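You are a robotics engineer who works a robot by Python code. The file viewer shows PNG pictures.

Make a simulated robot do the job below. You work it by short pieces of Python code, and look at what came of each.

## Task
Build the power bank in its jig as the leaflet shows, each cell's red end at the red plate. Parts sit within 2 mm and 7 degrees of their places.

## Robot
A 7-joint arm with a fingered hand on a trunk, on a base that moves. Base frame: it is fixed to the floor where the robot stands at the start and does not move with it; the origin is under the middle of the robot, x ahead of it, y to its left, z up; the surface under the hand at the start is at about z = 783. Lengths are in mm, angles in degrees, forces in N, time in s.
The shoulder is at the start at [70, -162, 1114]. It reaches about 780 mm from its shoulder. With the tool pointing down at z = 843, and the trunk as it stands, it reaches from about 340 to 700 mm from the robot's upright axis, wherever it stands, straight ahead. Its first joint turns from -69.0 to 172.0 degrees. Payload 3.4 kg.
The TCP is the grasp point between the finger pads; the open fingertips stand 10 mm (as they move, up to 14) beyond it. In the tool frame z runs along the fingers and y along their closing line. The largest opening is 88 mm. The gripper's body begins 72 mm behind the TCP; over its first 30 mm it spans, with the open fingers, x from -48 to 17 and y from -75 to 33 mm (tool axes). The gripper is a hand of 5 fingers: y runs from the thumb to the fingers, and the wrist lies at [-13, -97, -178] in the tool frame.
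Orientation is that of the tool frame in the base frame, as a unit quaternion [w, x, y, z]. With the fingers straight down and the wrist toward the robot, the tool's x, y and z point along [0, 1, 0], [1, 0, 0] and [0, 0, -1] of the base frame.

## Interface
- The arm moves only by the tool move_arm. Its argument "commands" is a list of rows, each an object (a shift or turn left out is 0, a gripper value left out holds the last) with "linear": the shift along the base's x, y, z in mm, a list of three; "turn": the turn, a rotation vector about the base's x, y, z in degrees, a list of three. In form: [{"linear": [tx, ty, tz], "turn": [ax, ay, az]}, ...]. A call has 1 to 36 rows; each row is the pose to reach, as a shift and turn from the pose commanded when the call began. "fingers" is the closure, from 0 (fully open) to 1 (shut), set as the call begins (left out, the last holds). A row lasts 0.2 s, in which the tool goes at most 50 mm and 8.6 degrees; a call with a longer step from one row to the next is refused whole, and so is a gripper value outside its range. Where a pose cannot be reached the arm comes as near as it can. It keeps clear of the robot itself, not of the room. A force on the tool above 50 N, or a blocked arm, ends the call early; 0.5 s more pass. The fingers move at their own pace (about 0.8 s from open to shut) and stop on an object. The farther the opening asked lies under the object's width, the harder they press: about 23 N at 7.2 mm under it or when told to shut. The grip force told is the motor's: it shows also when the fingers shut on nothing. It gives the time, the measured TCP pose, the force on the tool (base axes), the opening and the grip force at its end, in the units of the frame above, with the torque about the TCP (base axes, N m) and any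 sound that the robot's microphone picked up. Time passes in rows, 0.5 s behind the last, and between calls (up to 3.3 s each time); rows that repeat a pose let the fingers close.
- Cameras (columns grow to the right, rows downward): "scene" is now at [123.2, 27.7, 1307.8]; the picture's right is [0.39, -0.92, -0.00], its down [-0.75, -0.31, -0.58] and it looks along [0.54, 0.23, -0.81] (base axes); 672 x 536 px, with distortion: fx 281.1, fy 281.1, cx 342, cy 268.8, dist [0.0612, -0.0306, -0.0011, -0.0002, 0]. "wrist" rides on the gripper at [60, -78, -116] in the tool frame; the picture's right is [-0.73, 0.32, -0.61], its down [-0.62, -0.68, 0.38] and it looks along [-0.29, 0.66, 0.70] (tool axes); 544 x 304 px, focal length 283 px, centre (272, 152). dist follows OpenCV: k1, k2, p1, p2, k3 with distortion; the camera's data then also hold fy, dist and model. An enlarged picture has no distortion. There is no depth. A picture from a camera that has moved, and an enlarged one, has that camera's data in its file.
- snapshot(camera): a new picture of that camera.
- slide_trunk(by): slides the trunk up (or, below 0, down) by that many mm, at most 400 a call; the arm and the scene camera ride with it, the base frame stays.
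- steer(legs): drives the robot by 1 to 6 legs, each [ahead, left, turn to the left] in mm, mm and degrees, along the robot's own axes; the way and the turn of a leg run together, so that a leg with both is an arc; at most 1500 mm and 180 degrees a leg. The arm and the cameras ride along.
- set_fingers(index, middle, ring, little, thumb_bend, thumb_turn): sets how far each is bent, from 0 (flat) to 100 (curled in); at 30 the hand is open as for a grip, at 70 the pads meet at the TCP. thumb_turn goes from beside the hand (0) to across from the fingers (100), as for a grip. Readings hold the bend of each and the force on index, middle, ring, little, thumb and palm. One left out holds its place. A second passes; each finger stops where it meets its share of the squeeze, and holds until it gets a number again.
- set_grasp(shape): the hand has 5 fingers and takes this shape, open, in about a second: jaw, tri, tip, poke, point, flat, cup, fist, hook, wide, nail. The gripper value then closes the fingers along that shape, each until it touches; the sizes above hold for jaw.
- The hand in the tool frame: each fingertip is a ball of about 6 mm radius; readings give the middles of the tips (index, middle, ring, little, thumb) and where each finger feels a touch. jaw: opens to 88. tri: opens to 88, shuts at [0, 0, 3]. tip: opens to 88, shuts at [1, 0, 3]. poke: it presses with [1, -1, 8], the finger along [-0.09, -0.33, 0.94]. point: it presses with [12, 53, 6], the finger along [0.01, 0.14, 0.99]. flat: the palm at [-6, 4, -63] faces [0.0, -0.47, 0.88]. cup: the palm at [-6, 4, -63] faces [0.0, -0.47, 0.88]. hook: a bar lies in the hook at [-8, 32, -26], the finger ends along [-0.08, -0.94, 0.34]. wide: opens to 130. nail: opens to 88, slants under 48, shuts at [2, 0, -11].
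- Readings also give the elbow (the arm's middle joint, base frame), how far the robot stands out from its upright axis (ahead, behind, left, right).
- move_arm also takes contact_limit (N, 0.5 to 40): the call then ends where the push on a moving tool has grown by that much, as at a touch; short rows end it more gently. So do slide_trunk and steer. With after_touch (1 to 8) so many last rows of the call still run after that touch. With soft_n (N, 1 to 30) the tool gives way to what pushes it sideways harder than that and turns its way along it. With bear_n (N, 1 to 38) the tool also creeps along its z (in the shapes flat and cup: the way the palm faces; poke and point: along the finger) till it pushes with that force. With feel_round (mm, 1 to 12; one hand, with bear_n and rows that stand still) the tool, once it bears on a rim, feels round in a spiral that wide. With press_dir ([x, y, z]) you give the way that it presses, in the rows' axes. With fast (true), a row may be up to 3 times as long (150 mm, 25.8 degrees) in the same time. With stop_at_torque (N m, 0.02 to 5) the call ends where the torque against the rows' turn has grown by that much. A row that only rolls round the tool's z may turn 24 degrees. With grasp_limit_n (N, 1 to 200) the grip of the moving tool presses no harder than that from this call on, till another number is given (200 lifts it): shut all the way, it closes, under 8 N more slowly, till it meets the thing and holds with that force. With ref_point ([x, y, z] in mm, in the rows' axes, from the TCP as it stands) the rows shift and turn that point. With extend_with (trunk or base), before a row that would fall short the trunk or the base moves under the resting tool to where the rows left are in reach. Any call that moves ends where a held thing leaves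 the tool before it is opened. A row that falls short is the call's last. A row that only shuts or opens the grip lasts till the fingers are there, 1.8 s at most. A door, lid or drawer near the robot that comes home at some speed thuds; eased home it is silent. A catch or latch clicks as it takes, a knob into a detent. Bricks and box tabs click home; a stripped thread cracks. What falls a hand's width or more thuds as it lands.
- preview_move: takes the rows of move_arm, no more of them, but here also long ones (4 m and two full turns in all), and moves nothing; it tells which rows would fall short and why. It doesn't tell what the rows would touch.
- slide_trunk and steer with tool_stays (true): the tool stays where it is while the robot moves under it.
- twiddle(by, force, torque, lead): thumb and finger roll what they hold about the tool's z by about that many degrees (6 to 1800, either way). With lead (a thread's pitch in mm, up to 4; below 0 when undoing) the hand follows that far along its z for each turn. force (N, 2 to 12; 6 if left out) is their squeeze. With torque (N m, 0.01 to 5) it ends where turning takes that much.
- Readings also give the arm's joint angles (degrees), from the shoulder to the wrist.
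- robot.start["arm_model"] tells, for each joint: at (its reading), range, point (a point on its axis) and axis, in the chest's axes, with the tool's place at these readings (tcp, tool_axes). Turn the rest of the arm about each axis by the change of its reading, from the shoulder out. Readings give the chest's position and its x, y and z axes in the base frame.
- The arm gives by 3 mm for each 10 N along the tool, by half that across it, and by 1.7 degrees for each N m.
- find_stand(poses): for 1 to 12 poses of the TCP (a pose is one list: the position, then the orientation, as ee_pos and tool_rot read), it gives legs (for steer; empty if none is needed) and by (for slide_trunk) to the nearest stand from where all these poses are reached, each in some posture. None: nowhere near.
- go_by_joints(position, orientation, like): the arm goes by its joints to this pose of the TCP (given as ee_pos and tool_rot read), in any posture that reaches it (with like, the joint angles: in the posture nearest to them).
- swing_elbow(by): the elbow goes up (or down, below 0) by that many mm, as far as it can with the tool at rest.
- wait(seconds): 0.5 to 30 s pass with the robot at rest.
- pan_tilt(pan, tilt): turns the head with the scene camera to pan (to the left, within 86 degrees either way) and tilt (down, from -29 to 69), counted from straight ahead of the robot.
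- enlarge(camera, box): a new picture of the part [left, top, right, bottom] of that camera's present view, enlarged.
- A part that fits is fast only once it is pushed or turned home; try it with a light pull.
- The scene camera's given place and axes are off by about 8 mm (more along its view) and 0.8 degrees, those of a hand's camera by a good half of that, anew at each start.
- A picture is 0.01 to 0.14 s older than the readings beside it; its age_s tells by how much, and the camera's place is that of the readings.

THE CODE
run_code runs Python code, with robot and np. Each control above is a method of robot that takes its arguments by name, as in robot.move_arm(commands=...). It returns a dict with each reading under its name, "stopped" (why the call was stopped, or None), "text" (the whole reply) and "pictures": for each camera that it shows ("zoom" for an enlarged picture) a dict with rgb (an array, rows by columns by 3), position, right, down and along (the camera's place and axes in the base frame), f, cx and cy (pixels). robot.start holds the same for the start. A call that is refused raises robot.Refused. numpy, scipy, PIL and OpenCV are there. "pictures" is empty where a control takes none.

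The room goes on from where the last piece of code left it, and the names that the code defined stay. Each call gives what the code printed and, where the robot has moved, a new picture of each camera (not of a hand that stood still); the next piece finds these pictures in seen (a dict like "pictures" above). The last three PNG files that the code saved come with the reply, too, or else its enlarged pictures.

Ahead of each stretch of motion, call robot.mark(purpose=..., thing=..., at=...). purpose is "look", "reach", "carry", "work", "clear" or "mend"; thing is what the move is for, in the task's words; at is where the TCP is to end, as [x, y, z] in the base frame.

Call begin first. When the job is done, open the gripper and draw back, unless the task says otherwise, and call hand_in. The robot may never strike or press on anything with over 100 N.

Request:
begin()

```text
The code runs in /workdir/runs/start0.
time: 0.0
ee_pos: [457.9, -301.9, 1103.2]
tool_rot: [0.0, 0.707, 0.707, 0.0]
wrist_force: [-0.1, -0.3, 0.6]
ft_torque: [0.0, -0.02, -0.03]
finger_gap: 87.8
gripper_force: 0.0
shape: jaw
bend: [30.0, 30.0, 30.0, 30.0, 30.0, 97.0]
finger forces: [0.0, 0.0, 0.0, 0.0, 0.0, 0.0]
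fingertips: [[5.1, 49.0, 1.7], [-9.7, 49.3, 2.7], [-22.3, 49.5, -0.1], [-35.8, 47.7, -16.7], [0.8, -49.5, 1.7]]
joint angles: [131.8, 73.3, -104.0, 112.0, 87.7, -80.9, 38.7]
elbow: [157.8, -447.6, 1186.8]
trunk travel left (down, up): [-600.0, 340.0]
robot x, y, heading: [-0.5, 1.7, 0.2]
stands out: [522.0, 261.0, 261.0, 519.0]
chest position: [0.7, -2.1, 1113.5]
chest axes: [[1.0, 0.0, -0.0003], [0.0, 1.0, 0.0022], [0.0003, -0.0022, 1.0]]
head pan, tilt: [22.8, 54.3]
at 0 s; pictures: scene, wrist
```

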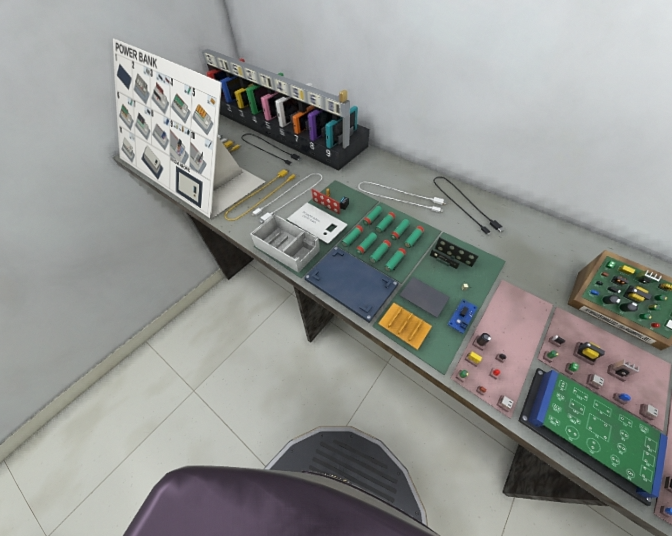

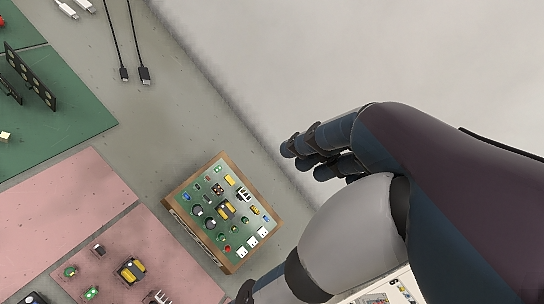

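```python
from PIL import Image
import numpy as np
def save(p, name, scale=1):
    im = Image.fromarray(p['rgb'])
    if scale!=1: im = im.resize((int(im.width*scale), int(im.height*scale)), Image.LANCZOS)
    im.save(name)
r = robot.enlarge(camera='scene', box=[100,30,240,225])
print(r['text'])
print(r['pictures'].keys(), r['pictures']['zoom']['rgb'].shape)
save(r['pictures']['zoom'],'leaf.png')
r = robot.enlarge(camera='scene', box=[240,170,400,330])
save(r['pictures']['zoom'],'p1.png')
r = robot.enlarge(camera='scene', box=[360,220,520,380])
save(r['pictures']['zoom'],'p2.png')
print(robot.start.keys())
print(robot.start['arm_model'])
```

```text
2.84 times; it has an f, cx and cy of its own
dict_keys(['zoom']) (538, 672, 3)
dict_keys(['stopped', 'text', 'time', 'ee_pos', 'tool_rot', 'wrist_force', 'ft_torque', 'finger_gap', 'gripper_force', 'shape', 'bend', 'finger forces', 'fingertips', 'joint angles', 'elbow', 'trunk travel left (down, up)', 'robot x, y, heading', 'stands out', 'chest position', 'chest axes', 'head pan, tilt', 'pictures', 'arm_model'])
{'at': [131.79, 73.35, -103.96, 112.02, 87.7, -80.85, 38.68], 'range': [[-66.0, 170.0], [-23.0, 147.0], [-147.0, 147.0], [2.0, 144.0], [-164.0, 164.0], [-81.0, 81.0], [-172.0, 172.0]], 'point': [[69.6, -92.7, 0.2], [69.6, -159.2, 0.4], [89.4, -248.0, 18.3], [160.0, -447.1, 72.6], [234.2, -417.8, 110.4], [360.5, -308.2, 169.8], [393.6, -308.3, 125.9]], 'axis': [[0.0, -1.0, 0.0022], [0.6667, -0.0016, -0.7453], [0.2136, -0.9576, 0.1932], [-0.4747, 0.0711, 0.8773], [0.7115, 0.6178, 0.3349], [0.4987, -0.7796, 0.3788], [0.6019, -0.0029, -0.7985]], 'slides': [False, False, False, False, False, False, False], 'tcp': [457.4, -296.2, -8.0], 'tool_axes': [[0.0005, 1.0, -0.0033], [1.0, -0.0005, 0.0002], [0.0002, -0.0033, -1.0]]}
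at 0 s; pictures: leaf.png, p1.png, p2.png
```

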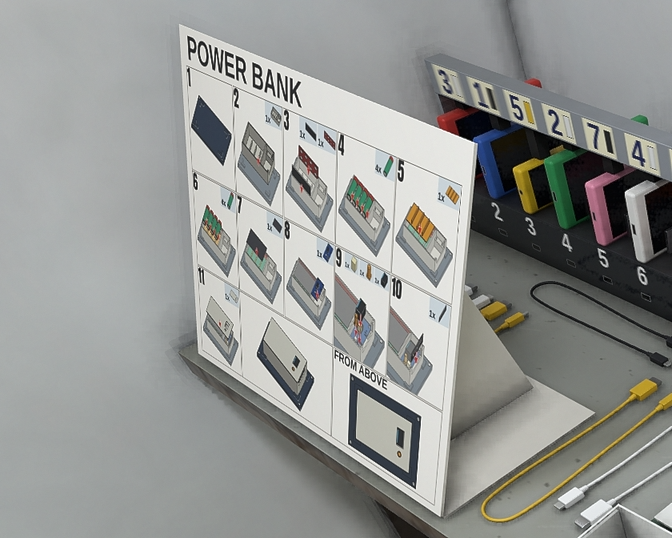

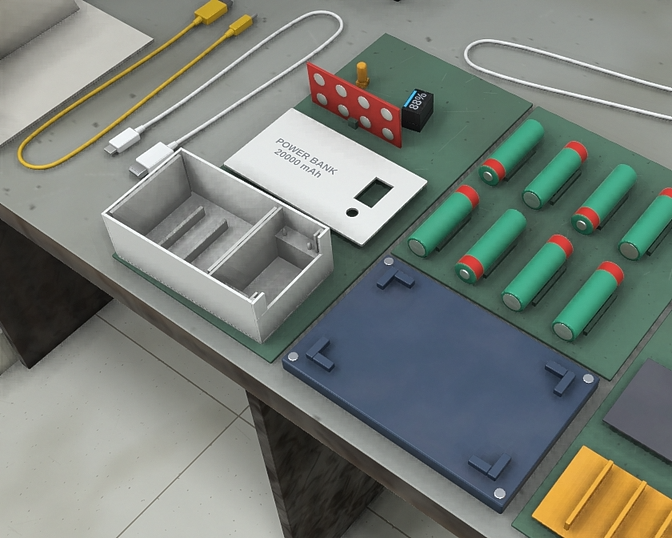

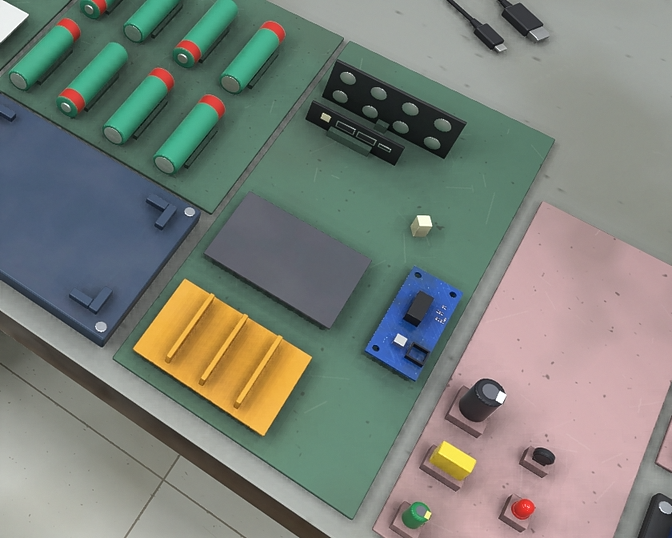

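```python
for i,b in enumerate([[108,50,168,110],[150,60,220,130],[110,90,170,150]]):
    r = robot.enlarge(camera='scene', box=b)
    print(r['text'])
    save(r['pictures']['zoom'],f'l{i}.png',1.5)
```

```text
9.22 times; it has an f, cx and cy of its own
7.92 times; it has an f, cx and cy of its own
9.22 times; it has an f, cx and cy of its own
at 0 s; pictures: l0.png, l1.png, l2.png
```

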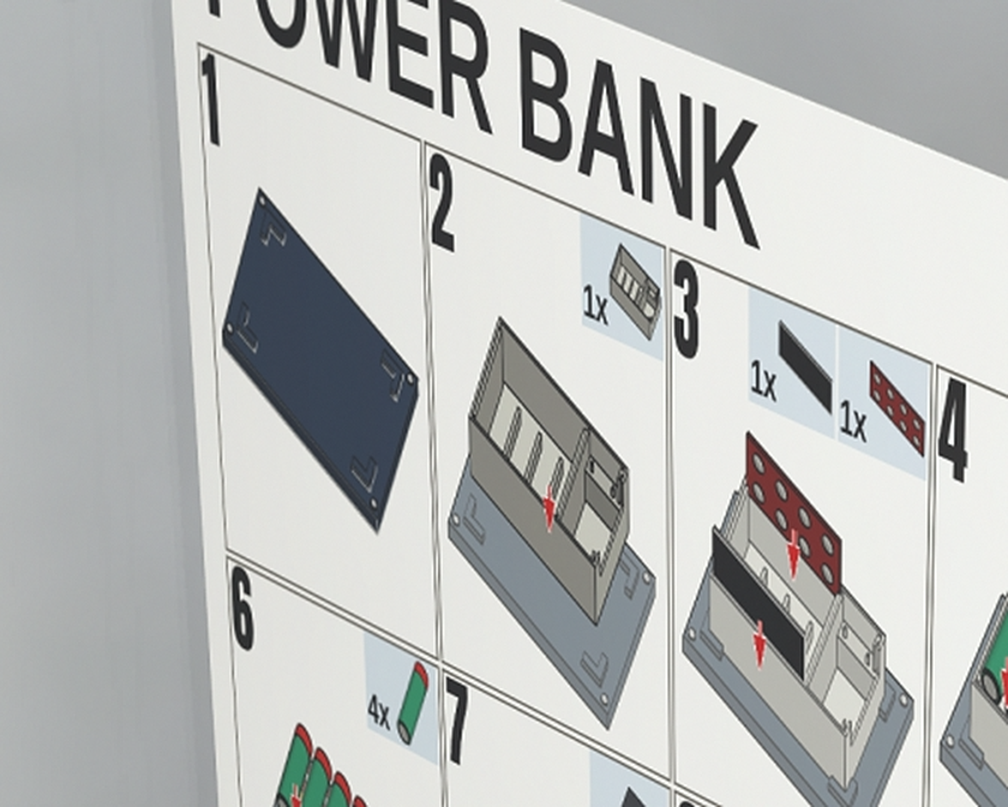

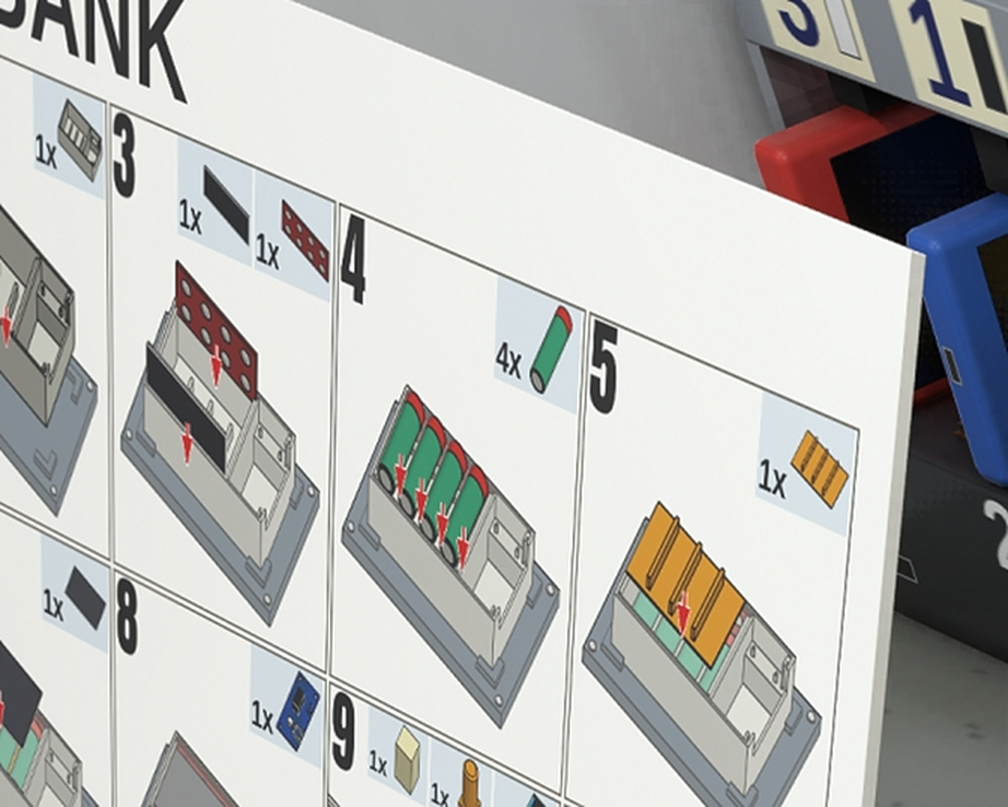

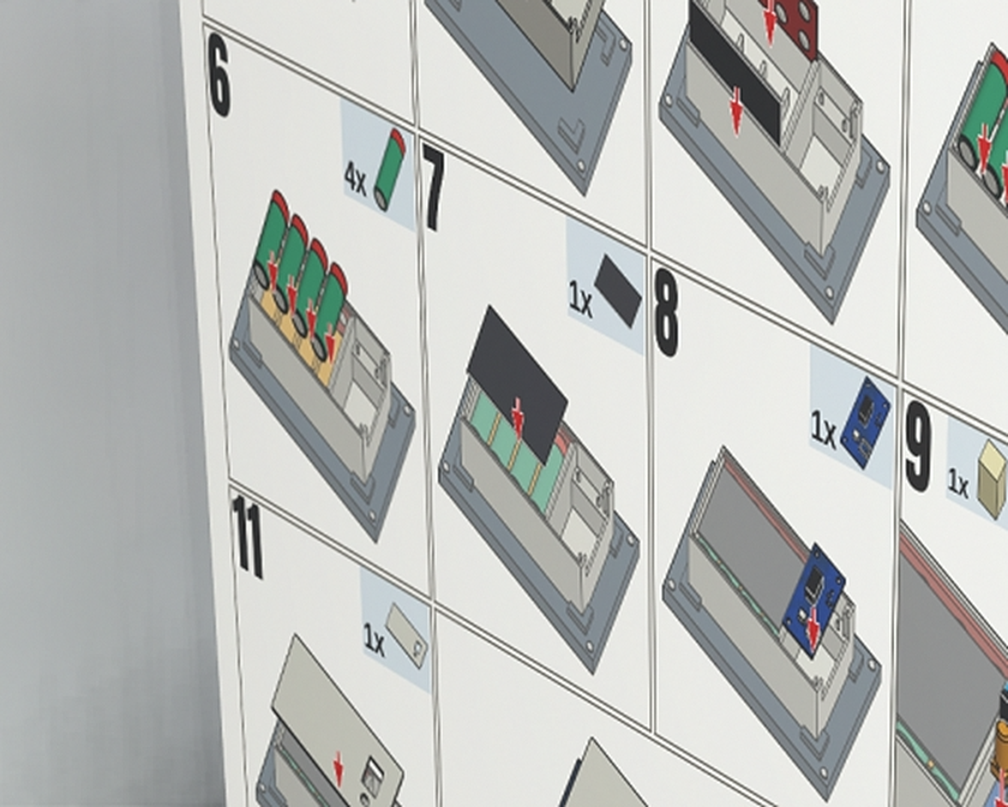

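```python
for i,b in enumerate([[165,115,215,175],[118,130,178,190],[165,160,215,210]]):
    r = robot.enlarge(camera='scene', box=b)
    print(r['text'])
    save(r['pictures']['zoom'],f'l{i}.png',1.5)
```

```text
9.18 times; it has an f, cx and cy of its own
9.15 times; it has an f, cx and cy of its own
10.91 times; it has an f, cx and cy of its own
at 0 s; pictures: l0.png, l1.png, l2.png
```

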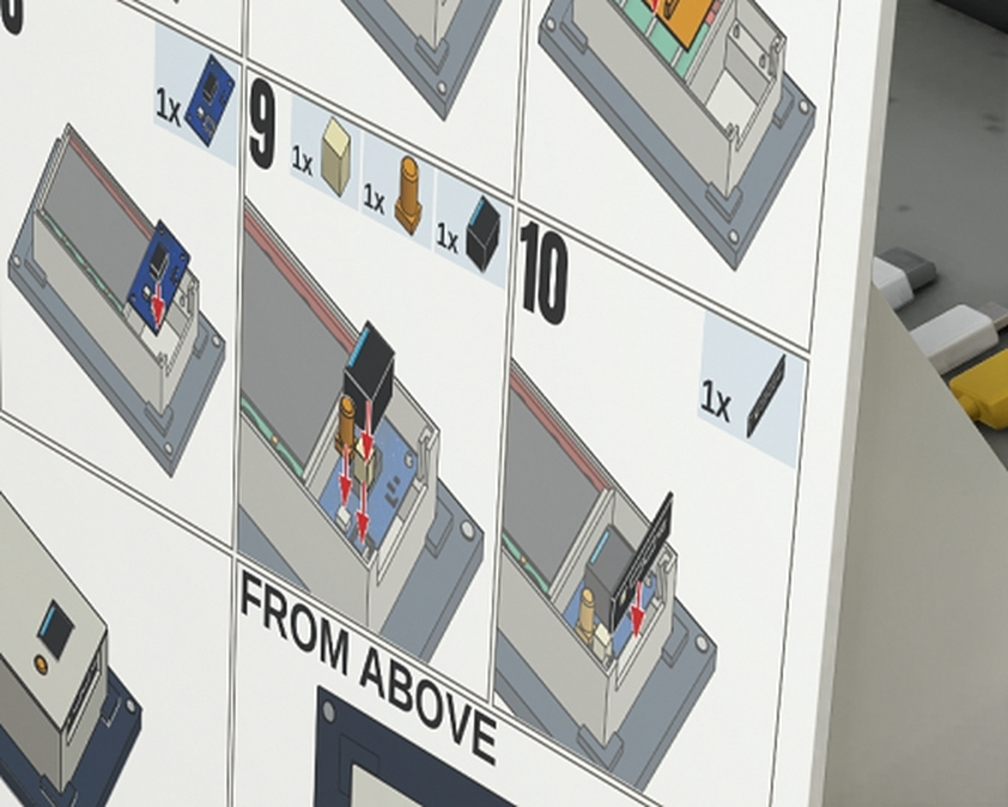

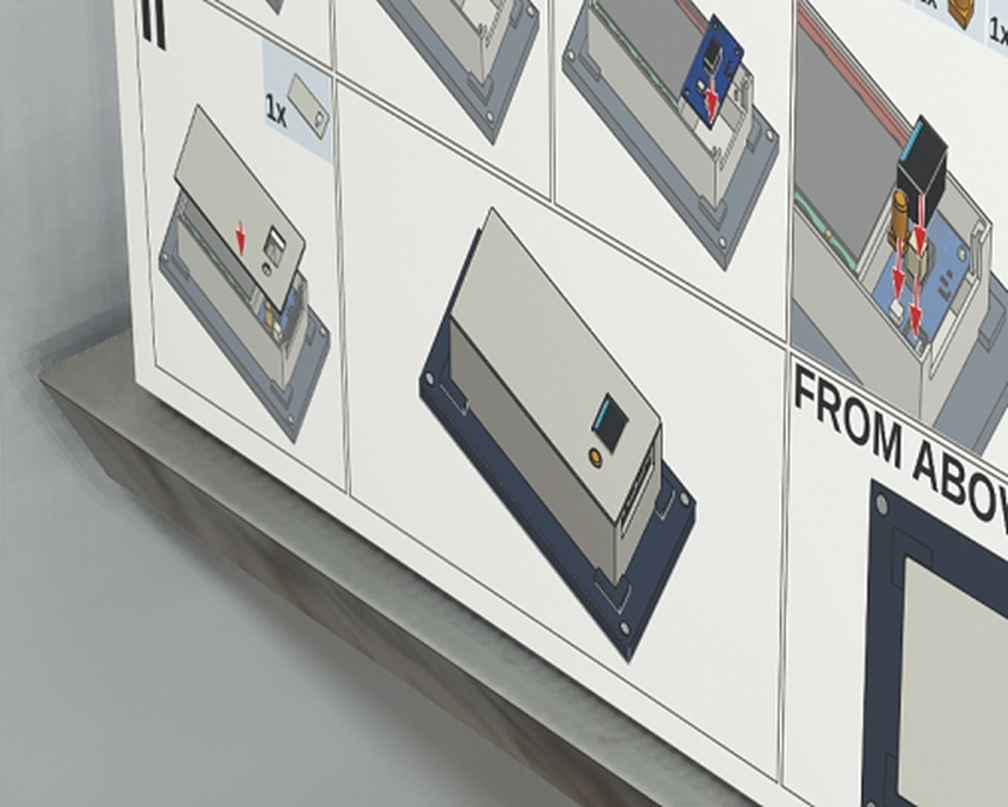

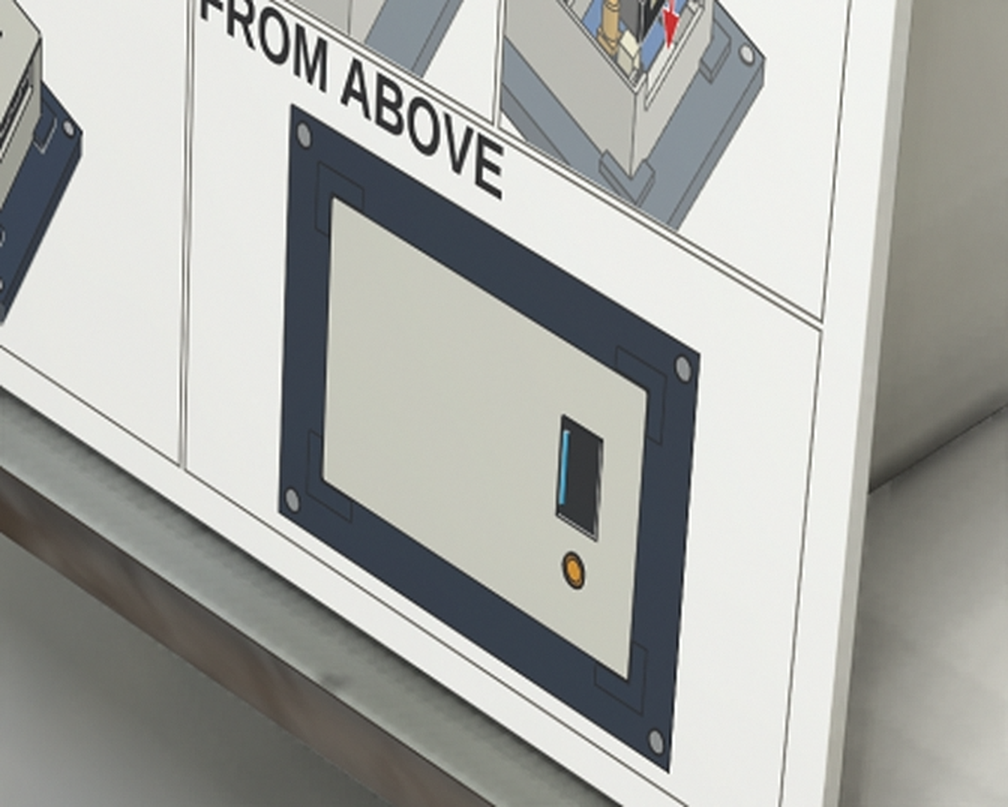

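```python
import cv2, pickle
from scipy.spatial.transform import Rotation as Rot
P={}
def Z(name, box, cam='scene', scale=1.5):
    r = robot.enlarge(camera=cam, box=box)
    p = r['pictures']['zoom']; P[name]=p
    save(p, name+'.png', scale)
    p['scale']=scale
    return p
def ray(p,u,v,sc=None):
    s = p.get('scale',1) if sc is None else sc
    u=(u+0.5)/s-0.5; v=(v+0.5)/s-0.5
    if p.get('dist') is not None and np.any(np.array(p['dist'])!=0):
        K=np.array([[p['f'],0,p['cx']],[0,p.get('fy',p['f']),p['cy']],[0,0,1]])
        x,y=cv2.undistortPoints(np.array([[[u,v]]],float),K,np.array(p['dist'],float))[0,0]
    else:
        x=(u-p['cx'])/p['f']; y=(v-p['cy'])/p['f']
    d=x*np.array(p['right'])+y*np.array(p['down'])+np.array(p['along'])
    return np.array(p['position'],float), d/np.linalg.norm(d)
def onz(p,u,v,z,sc=None):
    o,d=ray(p,u,v,sc); return o+d*(z-o[2])/d[2]
def proj(p,X,sc=None):
    s = p.get('scale',1) if sc is None else sc
    d=np.array(X,float)-np.array(p['position'])
    x=d@np.array(p['right']); y=d@np.array(p['down']); z=d@np.array(p['along'])
    x=x/z;y=y/z
    if p.get('dist') is not None:
        k1,k2,p1,p2,k3=p['dist']; r2=x*x+y*y; g=1+k1*r2+k2*r2**2+k3*r2**3
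        x,y=x*g+2*p1*x*y+p2*(r2+2*x*x), y*g+p1*(r2+2*y*y)+2*p2*x*y
    u=p['f']*x+p['cx']; v=p['f']*y+p['cy']
    return np.array([(u+0.5)*s-0.5,(v+0.5)*s-0.5])
np.set_printoptions(precision=2,suppress=True,linewidth=160)
p=Z('box0',[245,205,330,280])
print({k:v for k,v in p.items() if k!='rgb'})
p=Z('lid0',[280,180,360,250])
p=Z('jig0',[298,238,404,328])
print({k:v for k,v in robot.start['pictures']['scene'].items() if k!='rgb'})
print({k:v for k,v in robot.start['pictures']['wrist'].items() if k!='rgb'})
```

```text
{'position': array([ 123.2,   27.7, 1307.8]), 'right': array([ 0.39, -0.92, -0.  ]), 'down': array([-0.75, -0.31, -0.58]), 'along': array([ 0.54,  0.23, -0.81]), 'f': 2023.1, 'cx': 725.5, 'cy': 456.9, 'age_s': 0.029, 'scale': 1.5}
{'position': array([ 123.2,   27.7, 1307.8]), 'right': array([ 0.39, -0.92, -0.  ]), 'down': array([-0.75, -0.31, -0.58]), 'along': array([ 0.54,  0.23, -0.81]), 'f': 281.1, 'cx': 342.0, 'cy': 268.8, 'fy': 281.1, 'dist': array([ 0.06, -0.03, -0.  , -0.  ,  0.  ]), 'model': 'radial', 'age_s': 0.029}
{'position': array([ 379.4, -242.4, 1220.5]), 'right': array([ 0.32, -0.73,  0.61]), 'down': array([-0.68, -0.62, -0.38]), 'along': array([ 0.66, -0.29, -0.7 ]), 'f': 282.6, 'cx': 272.0, 'cy': 152.0, 'age_s': 0.051}
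at 0 s; pictures: box0.png, lid0.png, jig0.png
```

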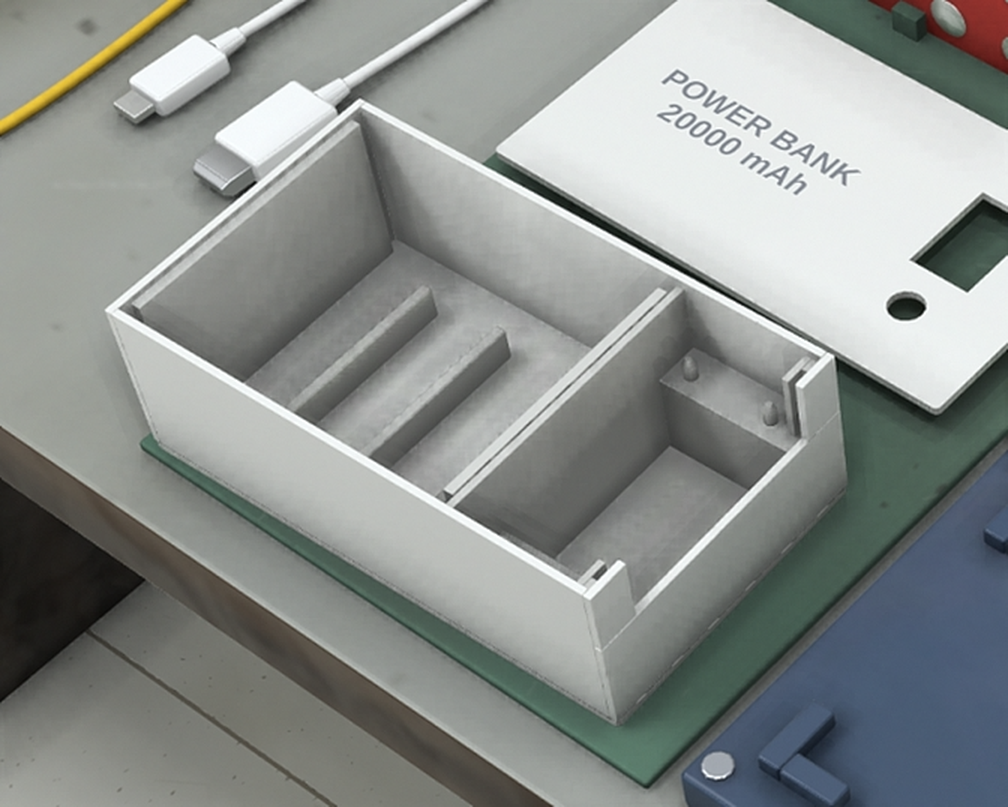

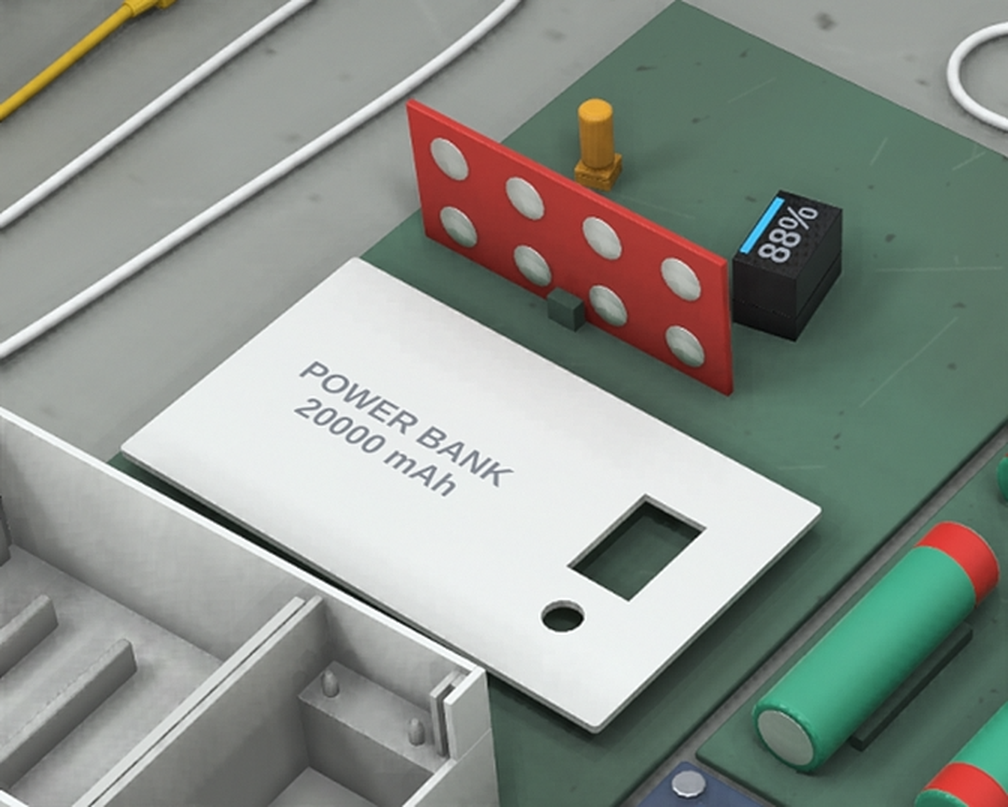

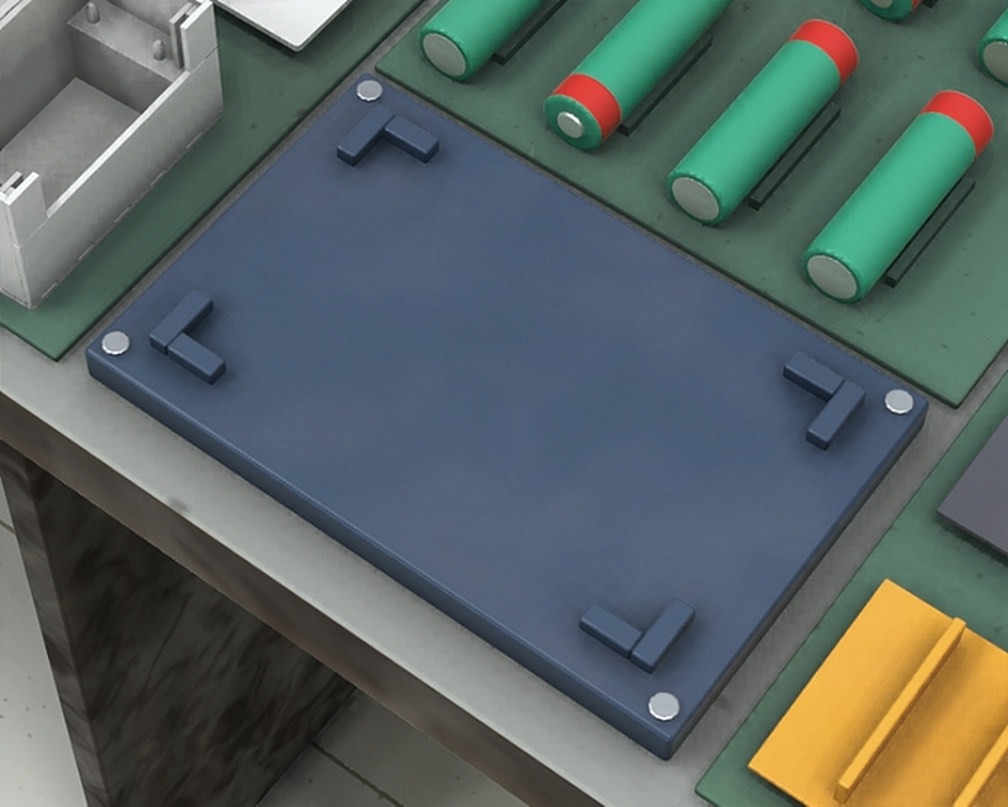

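```python
np.set_printoptions(precision=4,suppress=True,linewidth=160)
print({k:v for k,v in P['box0'].items() if k!='rgb'})
p=Z('cells0',[335,195,435,278])
p=Z('right0',[425,228,490,300])
p=Z('right1',[375,272,485,358])
```

```text
{'position': array([ 123.2,   27.7, 1307.8]), 'right': array([ 0.3868, -0.9221, -0.0021]), 'down': array([-0.7487, -0.3127, -0.5846]), 'along': array([ 0.5384,  0.2277, -0.8114]), 'f': 2023.1, 'cx': 725.5, 'cy': 456.9, 'age_s': 0.029, 'scale': 1.5}
at 0 s; pictures: cells0.png, right0.png, right1.png
```

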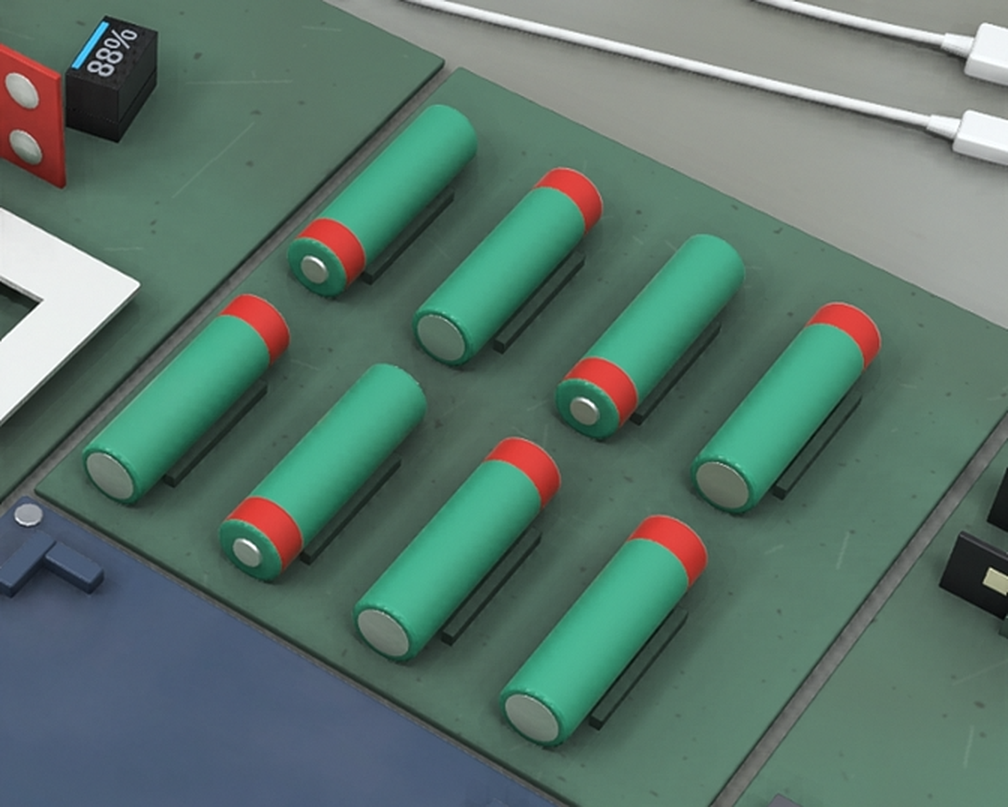

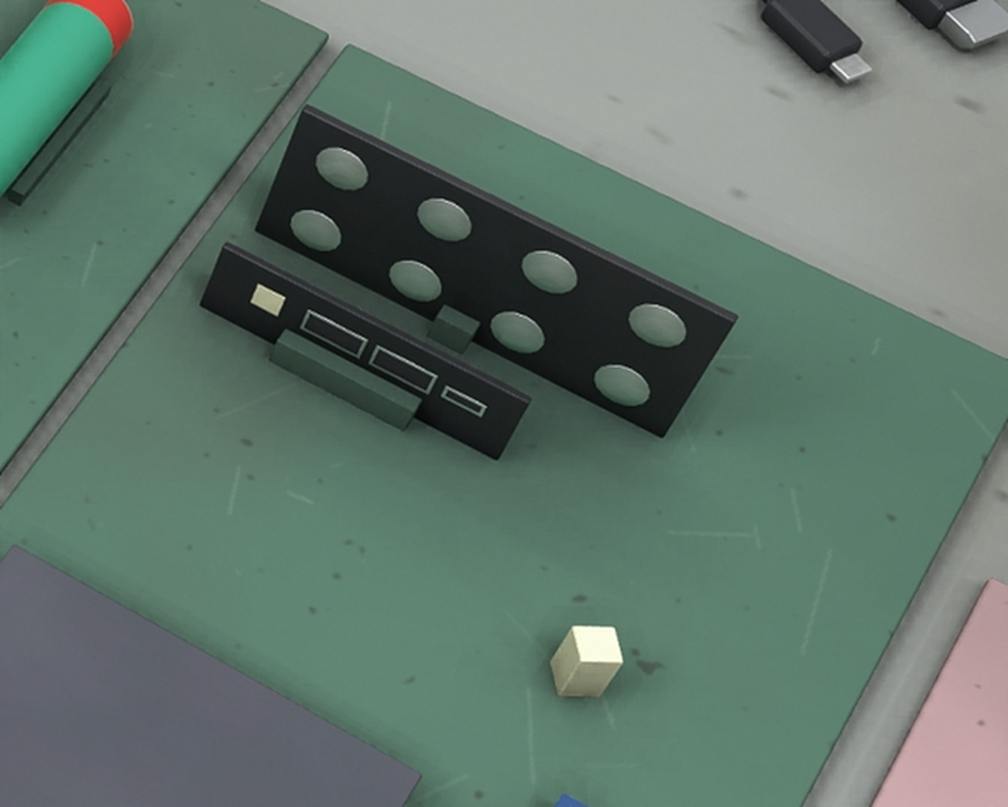

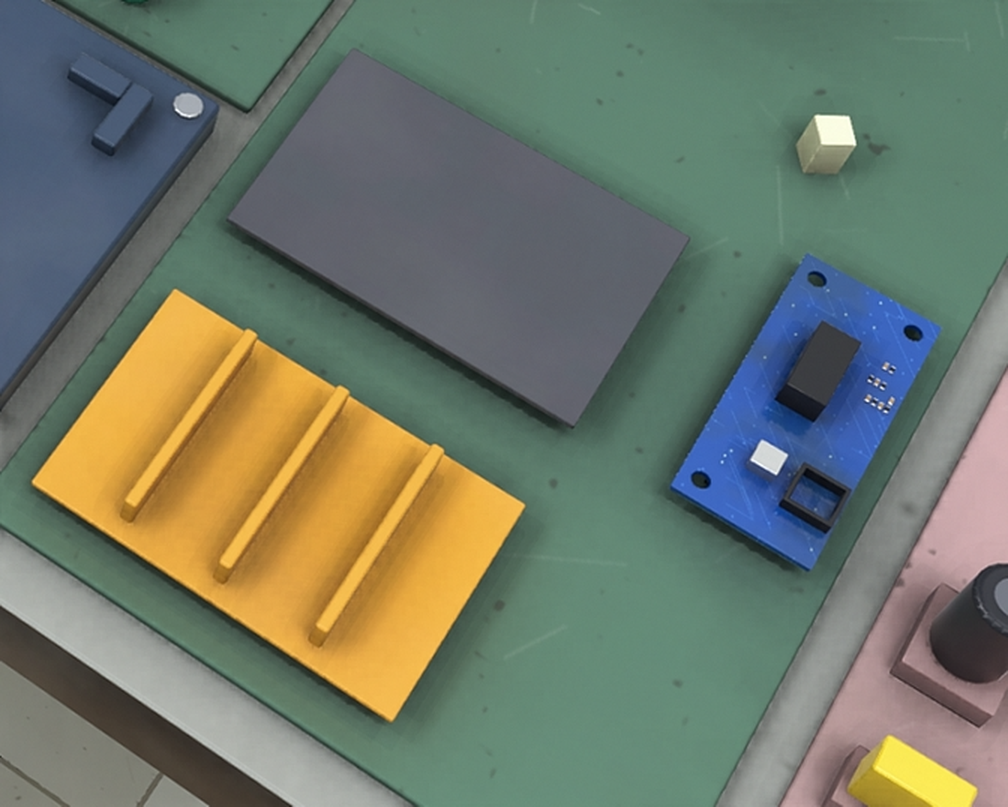

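```python
np.set_printoptions(precision=1,suppress=True,linewidth=160)
def hv(p,ub,vb,ut,vt,zb):
    B=onz(p,ub,vb,zb); o,d=ray(p,ut,vt)
    t=((B-o)[:2]@d[:2])/(d[:2]@d[:2]); T=o+t*d
    return B,T
zm=785
print('box',*hv(P['box0'],614,722,584,592,zm)); print(*hv(P['box0'],158,443,107,310,zm)); print(*hv(P['box0'],847,492,834,355,zm))
for uv in [(107,310),(360,99),(834,355),(584,592)]: print(onz(P['box0'],*uv,zm+46))
print('jig',*hv(P['jig0'],668,760,668,738,783))
for uv in [(116,342),(369,90),(899,401),(664,706)]: print(onz(P['jig0'],*uv,792))
print('jig L inner')
for uv in [(183,333),(386,130),(833,394),(640,633)]: print(onz(P['jig0'],*uv,795))
print('lid')
for uv in [(121,448),(358,257),(822,511),(596,728)]: print(onz(P['lid0'],*uv,792))
print('red',*hv(P['lid0'],730,394,725,264,zm),*hv(P['lid0'],426,236,407,104,zm))
print('black',*hv(P['right0'],664,436,735,321,zm),*hv(P['right0'],256,230,305,110,zm))
print('port',*hv(P['right0'],497,459,529,402,zm),*hv(P['right0'],201,304,224,247,zm))
print('display',*hv(P['lid0'],795,340,795,280,zm))
print('button',*hv(P['lid0'],598,180,595,108,zm))
print('led',*hv(P['right0'],598,697,622,661,zm))
print('pad')
for uv in [(228,219),(354,48),(690,238),(572,424)]: print(onz(P['right1'],*uv,792))
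print('orange')
for uv in [(32,483),(175,289),(525,504),(392,718)]: print(onz(P['right1'],*uv,792))
print('pcb')
for uv in [(671,488),(806,254),(941,328),(810,568)]: print(onz(P['right1'],*uv,792))
print('cells')
for uv in [(108,475),(246,551),(381,633),(531,718),(313,269),(440,338),(583,411),(721,484)]: print(onz(P['cells0'],*uv,794))
```

```text
box [422.9 263.  785. ] [422.8 263.1 830. ]
[451.4 394.1 785. ] [451.5 394.  828.8]
[498.4 244.6 785. ] [498.5 244.3 830.3]
[449.9 392.3 831. ]
[526.5 375.8 831. ]
[497.9 244.  831. ]
[422.1 262.6 831. ]
jig [368.8  72.2 783. ] [368.7  73.1 794. ]
[417.7 234.9 792. ]
[516.3 209.5 792. ]
[475.6  51.3 792. ]
[376.7  76.7 792. ]
jig L inner
[424.7 219.7 795. ]
[503.2 198.9 795. ]
[469.3  66.5 795. ]
[390.3  87.5 795. ]
lid
[556.7 365.  792. ]
[633.6 344.8 792. ]
[598.8 213.3 792. ]
[522.5 233.1 792. ]
red [631.7 249.3 785. ] [631.4 250.  823.5] [653.5 337.5 785. ] [652.9 338.4 823.9]
black [588.7 -96.1 785. ] [588.7 -96.  822.8] [611.1  -7.8 785. ] [611.1  -7.8 823.2]
port [569.7 -65.6 785. ] [569.7 -65.7 804.4] [586.4  -1.4 785. ] [586.4  -1.4 803.8]
display [654.  242.4 785. ] [654.  242.5 803.1]
button [687.7 307.9 785. ] [687.8 307.8 806.5]
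led [520.  -93.1 785. ] [520.  -93.1 798. ]
pad
[449.2  34.  792. ]
[506.4  19.4 792. ]
[484.8 -63.8 792. ]
[428.4 -48.7 792. ]
orange
[370.2  54.6 792. ]
[427.2  40.  792. ]
[405.9 -43.4 792. ]
[349.4 -28.7 792. ]
pcb
[421.6 -71.2 792. ]
[490.7 -88.7 792. ]
[ 483.1 -119.2  792. ]
[ 414.6 -101.3  792. ]
cells
[533.8 195.6 794. ]
[524.3 155.7 794. ]
[513.3 117.4 794. ]
[503.2  77.4 794. ]
[619.9 173.3 794. ]
[609.2 134.8 794. ]
[599.2  93.8 794. ]
[589.1  55.6 794. ]
at 0 s; pictures: none, as the robot has not moved
```

```python
from scipy.optimize import least_squares
AM=robot.start['arm_model']
q0=np.array(AM['at']); JP=np.array(AM['point']); JA=np.array(AM['axis']); JA/=np.linalg.norm(JA,axis=1)[:,None]
RNG=np.array(AM['range']); T0=np.array(AM['tcp']); R0=np.array(AM['tool_axes']).T
def rv(a,ang):
    K=np.array([[0,-a[2],a[1]],[a[2],0,-a[0]],[-a[1],a[0],0]]); return np.eye(3)+np.sin(ang)*K+(1-np.cos(ang))*K@K
def fk(q,full=False):
    R=np.eye(3); t=np.zeros(3); pts=[]
    for i in range(7):
        pts.append(R@JP[i]+t)
        Ri=rv(JA[i],np.radians(q[i]-q0[i])); ti=JP[i]-Ri@JP[i]
        t=R@ti+t; R=R@Ri
    if full: return R@T0+t,R@R0,pts
    return R@T0+t,R@R0
TH=-14.45; JC=np.array([446.6,143.1,0])
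def Rz(a): return Rot.from_euler('z',a,degrees=True).as_matrix()
RD=np.array([[0,1,0],[1,0,0],[0,0,-1.]])
def W2B(u,v,z): return JC+Rz(TH)@np.array([u,v,z])
def B2W(X): return Rz(-TH)@(np.array(X)-JC)
S0=robot.start['pictures']['scene']
for uv in [(0,470),(110,380),(228,280)]: print('wall foot',B2W(onz(S0,*uv,0)))
for uv in [(112,158),(213,220),(366,324),(520,445)]: print('edge',B2W(onz(S0,*uv,783)))
for uv in [(228,280),(253,258),(308,344),(333,315),(502,494),(607,506)]: print('legs (if on floor)',B2W(onz(S0,*uv,0)))
print('leaflet',[B2W(x) for x in hv(S0,212,219,220,83,783)])
print('robot',B2W([0,0,0]))
# wrist centre
wc=JP[5]; wt=R0.T@(wc-T0); ax7=R0.T@JA[6]; print(wt,ax7)
S=JP[1]; E=JP[3]; print(np.linalg.norm(E-S),np.linalg.norm(wc-E))
```

```text
wall foot [-1068.2   842.5     0. ]
wall foot [-625.3  824.7    0. ]
wall foot [ 23.  835.7   0. ]
edge [-77.3 858.1 783. ]
edge [-61.7 398.  783. ]
edge [-63.8 -84.2 783. ]
edge [ -86.1 -387.8  783. ]
legs (if on floor) [ 23.  835.7   0. ]
legs (if on floor) [211.4 842.7   0. ]
legs (if on floor) [ 12.3 240.8   0. ]
legs (if on floor) [204.3 239.9   0. ]
legs (if on floor) [  19.4 -674.9    0. ]
legs (if on floor) [ 206.5 -986.3    0. ]
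leaflet [array([-61., 403., 783.]), array([  44.7,  337.3, 1078.9])]
robot [-396.8 -250.     0. ]
[ -12.6  -96.9 -177.8] [0.  0.6 0.8]
310.27634457044906 262.56675341710724
at 0 s; pictures: none, as the robot has not moved
```

```python
def ik(pos,R,qs,w=0.0):
    def f(q):
        t,Rq=fk(q)
        return np.r_[(t-pos),200*Rot.from_matrix(Rq@R.T).as_rotvec(), w*(q-qs)]
    s=least_squares(f,np.clip(qs,RNG[:,0]+1e-3,RNG[:,1]-1e-3),bounds=(RNG[:,0],RNG[:,1]),max_nfev=60)
    return s.x,np.linalg.norm(s.fun[:6])
L1=310.3;L2=262.6
def sw(pos,R):
    # geometric: range of elbow circle with wrist bend under limit; chest frame
    w=pos+R@wt; a=R@ax7; S=np.array([69.6,-159.2,0.4]); d=w-S; D=np.linalg.norm(d)
    if D>L1+L2-5: return D,None
    n=d/D; x=(L1**2-L2**2+D*D)/(2*D); r=np.sqrt(L1**2-x*x)
    e1=np.array([0,0,-1.]);e1-=n*(e1@n);e1/=np.linalg.norm(e1); e2=np.cross(e1,n)
    if e2[1]>0: e2=-e2
    out=[]
    for ph in range(20,151,10):
        E=S+n*x+r*(np.cos(np.radians(ph))*e1+np.sin(np.radians(ph))*e2)
        f=(w-E)/L2; out.append(np.degrees(np.arccos(f@a)))
    return D,np.array(out)
poses={'case':(-17,177,825,0),'jig':(0,0,830,0),'red':(152,195,820,0),'btn':(192,220,800,0),'blk0':(197,-151,820,0),'blk180':(197,-151,820,180),'blkP0':(-37,20,860,0),'blkP180':(-37,20,860,180),
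'cellFL+':(192,72,795,90),'cellFL-':(192,72,795,-90),'cellFR+':(192,-50,795,90),'cellFR-':(192,-50,795,-90),'in+':(0,50,850,90),'in-':(0,50,850,-90),'or+':(-60,-153,795,90),'or-':(-60,-153,795,-90),'pcb':(64,-229,795,0),'port':(0,-64,850,90)}
def tochest(p,st):
    u0,v0,h,zc=st
    return Rz(-h)@(np.array(p[:3])-[u0,v0,zc]), Rz(p[3]-h)@RD
for st in [(-390,80,0,1113),(-390,80,0,1250),(-380,140,0,1200),(-380,100,14.45,1200)]:
    print(st)
    for k,p in poses.items():
        D,o=sw(*tochest(p,st)); print('  ',k,round(D),None if o is None else o.round().astype(int))
```

```text
(-390, 80, 0, 1113)
   case 338 [110 111 112 110 108 105 100  95  89  83  76  69  62  54]
   jig 256 [105 104 103 101  98  94  90  86  81  76  70  65  60  55]
   red 472 [85 86 85 84 82 79 75 71 67 62 57 51 45 39]
   btn 523 [73 73 73 72 70 68 65 62 59 55 51 47 43 38]
   blk0 444 [79 76 73 69 65 60 55 50 44 38 32 26 19 13]
   blk180 628 None
   blkP0 219 [118 117 116 114 110 106 102  96  90  84  78  72  66  60]
   blkP180 404 [150 143 135 127 120 112 105  98  91  85  79  74  70  67]
   cellFL+ 546 [85 82 79 76 73 69 66 63 61 59 57 56 55 56]
   cellFL- 575 None
   cellFR+ 548 [93 90 87 84 81 78 74 72 69 67 66 64 64 64]
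   cellFR- 534 [108 109 109 108 107 105 103 100  96  93  89  85  81  77]
   in+ 345 [108 100  92  84  76  67  58  50  41  33  25  19  16  17]
   in- 391 [151 152 151 147 141 134 127 119 111 104  96  88  80  73]
   or+ 351 [122 114 106  97  89  80  72  63  55  48  41  35  31  30]
   or- 286 [134 138 139 137 134 129 123 116 108 100  91  83  74  65]
   pcb 359 [85 80 76 71 65 59 53 47 41 35 30 25 22 20]
   port 353 [117 109 100  92  83  75  67  58  50  43  37  32  29  29]
(-390, 80, 0, 1250)
   case 404 [84 86 87 87 87 86 84 81 78 74 69 64 59 53]
   jig 337 [72 73 73 74 73 73 72 71 70 68 66 64 62 60]
   red 523 [61 61 61 61 60 59 57 55 52 49 45 42 38 34]
   btn 574 None
   blk0 498 [53 52 49 47 44 41 37 33 30 26 22 18 14 10]
   blk180 667 None
   blkP0 296 [81 83 84 85 85 84 83 82 80 78 76 73 70 68]
   blkP180 450 [132 127 122 116 109 102  96  89  83  76  71  66  61  58]
   cellFL+ 596 None
   cellFL- 623 None
   cellFR+ 598 None
   cellFR- 585 None
   in+ 402 [89 83 76 69 62 55 47 39 32 24 17 11 10 15]
   in- 442 [128 128 127 125 121 117 111 105  99  92  85  79  72  65]
   or+ 425 [104  98  91  84  77  70  63  56  49  42  36  31  28  27]
   or- 373 [107 110 111 111 110 108 104 100  95  89  83  76  69  61]
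   pcb 431 [58 55 51 47 43 39 35 32 28 25 23 22 22 24]
   port 409 [100  94  87  80  72  65  57  50  42  35  29  25  22  23]
(-380, 140, 0, 1200)
   case 334 [92 94 95 95 95 93 91 88 84 80 75 70 65 59]
   jig 288 [79 79 78 77 75 74 72 70 68 66 64 63 61 60]
   red 464 [74 74 74 73 71 69 67 63 60 55 51 46 41 36]
   btn 515 [63 63 63 62 61 59 57 54 51 48 44 40 36 31]
   blk0 480 [63 60 57 54 50 46 41 36 32 26 21 16 11  6]
   blk180 648 None
   blkP0 241 [88 88 88 87 86 85 83 81 79 77 75 73 71 69]
   blkP180 408 [145 139 132 125 118 110 102  95  88  81  74  68  63  58]
   cellFL+ 563 [78 76 74 72 70 68 66 64 63 62 61 60 60 60]
   cellFL- 572 None
   cellFR+ 577 None
   cellFR- 544 [94 95 95 94 93 92 90 88 85 82 79 75 72 68]
   in+ 367 [102  95  88  80  72  64  55  47  39  31  23  17  15  17]
   in- 382 [137 138 137 135 130 125 118 111 104  96  88  80  72  64]
   or+ 417 [116 109 103  96  88  81  73  66  59  52  46  41  38  36]
   or- 331 [108 111 113 114 113 111 108 103  98  93  86  79  72  65]
   pcb 422 [68 64 60 55 50 44 39 33 27 22 17 14 13 15]
   port 393 [112 105  98  90  82  74  67  59  51  45  38  34  31  30]
(-380, 100, 14.45, 1200)
   case 324 [ 97 100 101 101 101  99  97  94  90  85  80  75  69  63]
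   jig 262 [80 80 80 80 80 79 78 77 76 75 74 72 71 70]
   red 443 [78 79 79 78 77 75 72 69 65 61 56 51 46 40]
   btn 495 [69 69 69 69 67 66 63 60 57 53 49 45 40 35]
   blk0 443 [67 64 61 58 54 49 45 40 35 30 25 21 17 15]
   blk180 610 None
   blkP0 218 [89 90 91 92 92 92 91 90 89 88 86 84 82 80]
   blkP180 377 [145 138 131 123 115 107  98  90  83  75  68  61  56  51]
   cellFL+ 529 [82 79 75 71 67 63 59 55 51 49 46 45 44 45]
   cellFL- 546 [102 103 103 102 101  99  97  94  92  89  85  82  79  76]
   cellFR+ 540 [90 87 83 80 76 72 69 66 63 60 58 57 57 57]
   cellFR- 513 [103 104 104 103 102 100  97  94  90  85  81  76  71  66]
   in+ 334 [102  94  86  78  70  62  53  44  35  27  18  10   5  11]
   in- 362 [141 143 141 138 133 126 119 112 104  96  87  79  71  62]
   or+ 385 [118 111 104  96  88  80  72  64  56  49  42  36  31  29]
   or- 304 [110 113 116 116 116 114 111 107 102  96  90  83  76  68]
   pcb 389 [71 66 61 56 51 46 40 35 30 25 22 20 20 22]
   port 356 [113 106  98  89  81  73  64  56  48  40  32  26  23  22]
at 0 s; pictures: none, as the robot has not moved
```

```python
def q2R(q): return Rot.from_quat([q[1],q[2],q[3],q[0]]).as_matrix()
def R2q(R):
    x,y,z,w=Rot.from_matrix(R).as_quat(); return [w,x,y,z]
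cur_p=np.array(robot.start['ee_pos']); cur_R=q2R(robot.start['tool_rot'])
def prev(seq,st):
    rows=[]
    for p in seq:
        t,R=tochest(p,st); t=t+[0.7,-2.1,1113.5]
        rows.append({'linear':list(t-cur_p),'turn':list(np.degrees(Rot.from_matrix(R@cur_R.T).as_rotvec()))})
    return robot.preview_move(commands=rows)
st=(-350,200,0,1200)
r=prev([(0,0,950,0),(0,0,830,0),(-37,20,900,0),(-37,20,900,90),(-37,20,880,170),(-37,20,850,180)],st); print(r)
r=prev([(0,0,950,0),(192,72,880,-45),(192,72,795,-90),(100,40,900,0),(0,40,850,90)],st); print(r)
r=prev([(0,0,950,0),(192,72,880,45),(192,72,795,90),(100,40,900,0),(0,40,850,-90)],st); print(r)
```

```text
{'stopped': None, 'text': 'would fall short: row 1, 2, 3, 4 (row 1: joint 4 at its end (1 is at the shoulder); short by 92.0 mm and 0.0 degrees; another posture of the arm reaches the last pose; with extend_with the robot looks for a place from which the rows are in reach)\nfingertips at the last pose, as now bent (base frame): [[265.0, -185.0, 763.0], [264.0, -171.0, 762.0], [264.0, -157.0, 765.0], [266.0, -144.0, 781.0], [364.0, -180.0, 764.0]]', 'would fall short': 'row 1, 2, 3, 4 (row 1: joint 4 at its end (1 is at the shoulder); short by 92.0 mm and 0.0 degrees; another posture of the arm reaches the last pose; with extend_with the robot looks for a place from which the rows are in reach)', 'fingertips at the last pose, as now bent (base frame)': [[265.0, -185.0, 763.0], [264.0, -171.0, 762.0], [264.0, -157.0, 765.0], [266.0, -144.0, 781.0], [364.0, -180.0, 764.0]], 'pictures': {}}
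{'stopped': None, 'text': 'would fall short: row 1, 2 (row 1: joint 4 at its end (1 is at the shoulder); short by 92.0 mm and 0.0 degrees; another posture of the arm reaches the last pose; with extend_with the robot looks for a place from which the rows are in reach)\nfingertips at the last pose, as now bent (base frame): [[346.0, -111.0, 763.0], [360.0, -110.0, 762.0], [374.0, -110.0, 765.0], [387.0, -112.0, 781.0], [351.0, -210.0, 764.0]]', 'would fall short': 'row 1, 2 (row 1: joint 4 at its end (1 is at the shoulder); short by 92.0 mm and 0.0 degrees; another posture of the arm reaches the last pose; with extend_with the robot looks for a place from which the rows are in reach)', 'fingertips at the last pose, as now bent (base frame)': [[346.0, -111.0, 763.0], [360.0, -110.0, 762.0], [374.0, -110.0, 765.0], [387.0, -112.0, 781.0], [351.0, -210.0, 764.0]], 'pictures': {}}
{'stopped': None, 'text': 'would fall short: row 1, 2, 5 (row 1: joint 4 at its end (1 is at the shoulder); short by 92.0 mm and 0.0 degrees; another posture of the arm reaches the last pose; with extend_with the robot looks for a place from which the rows are in reach)\nfingertips at the last pose, as now bent (base frame): [[356.0, -209.0, 763.0], [342.0, -210.0, 762.0], [328.0, -210.0, 765.0], [315.0, -208.0, 781.0], [351.0, -110.0, 764.0]]', 'would fall short': 'row 1, 2, 5 (row 1: joint 4 at its end (1 is at the shoulder); short by 92.0 mm and 0.0 degrees; another posture of the arm reaches the last pose; with extend_with the robot looks for a place from which the rows are in reach)', 'fingertips at the last pose, as now bent (base frame)': [[356.0, -209.0, 763.0], [342.0, -210.0, 762.0], [328.0, -210.0, 765.0], [315.0, -208.0, 781.0], [351.0, -110.0, 764.0]], 'pictures': {}}
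at 0 s; pictures: scene, wrist
```

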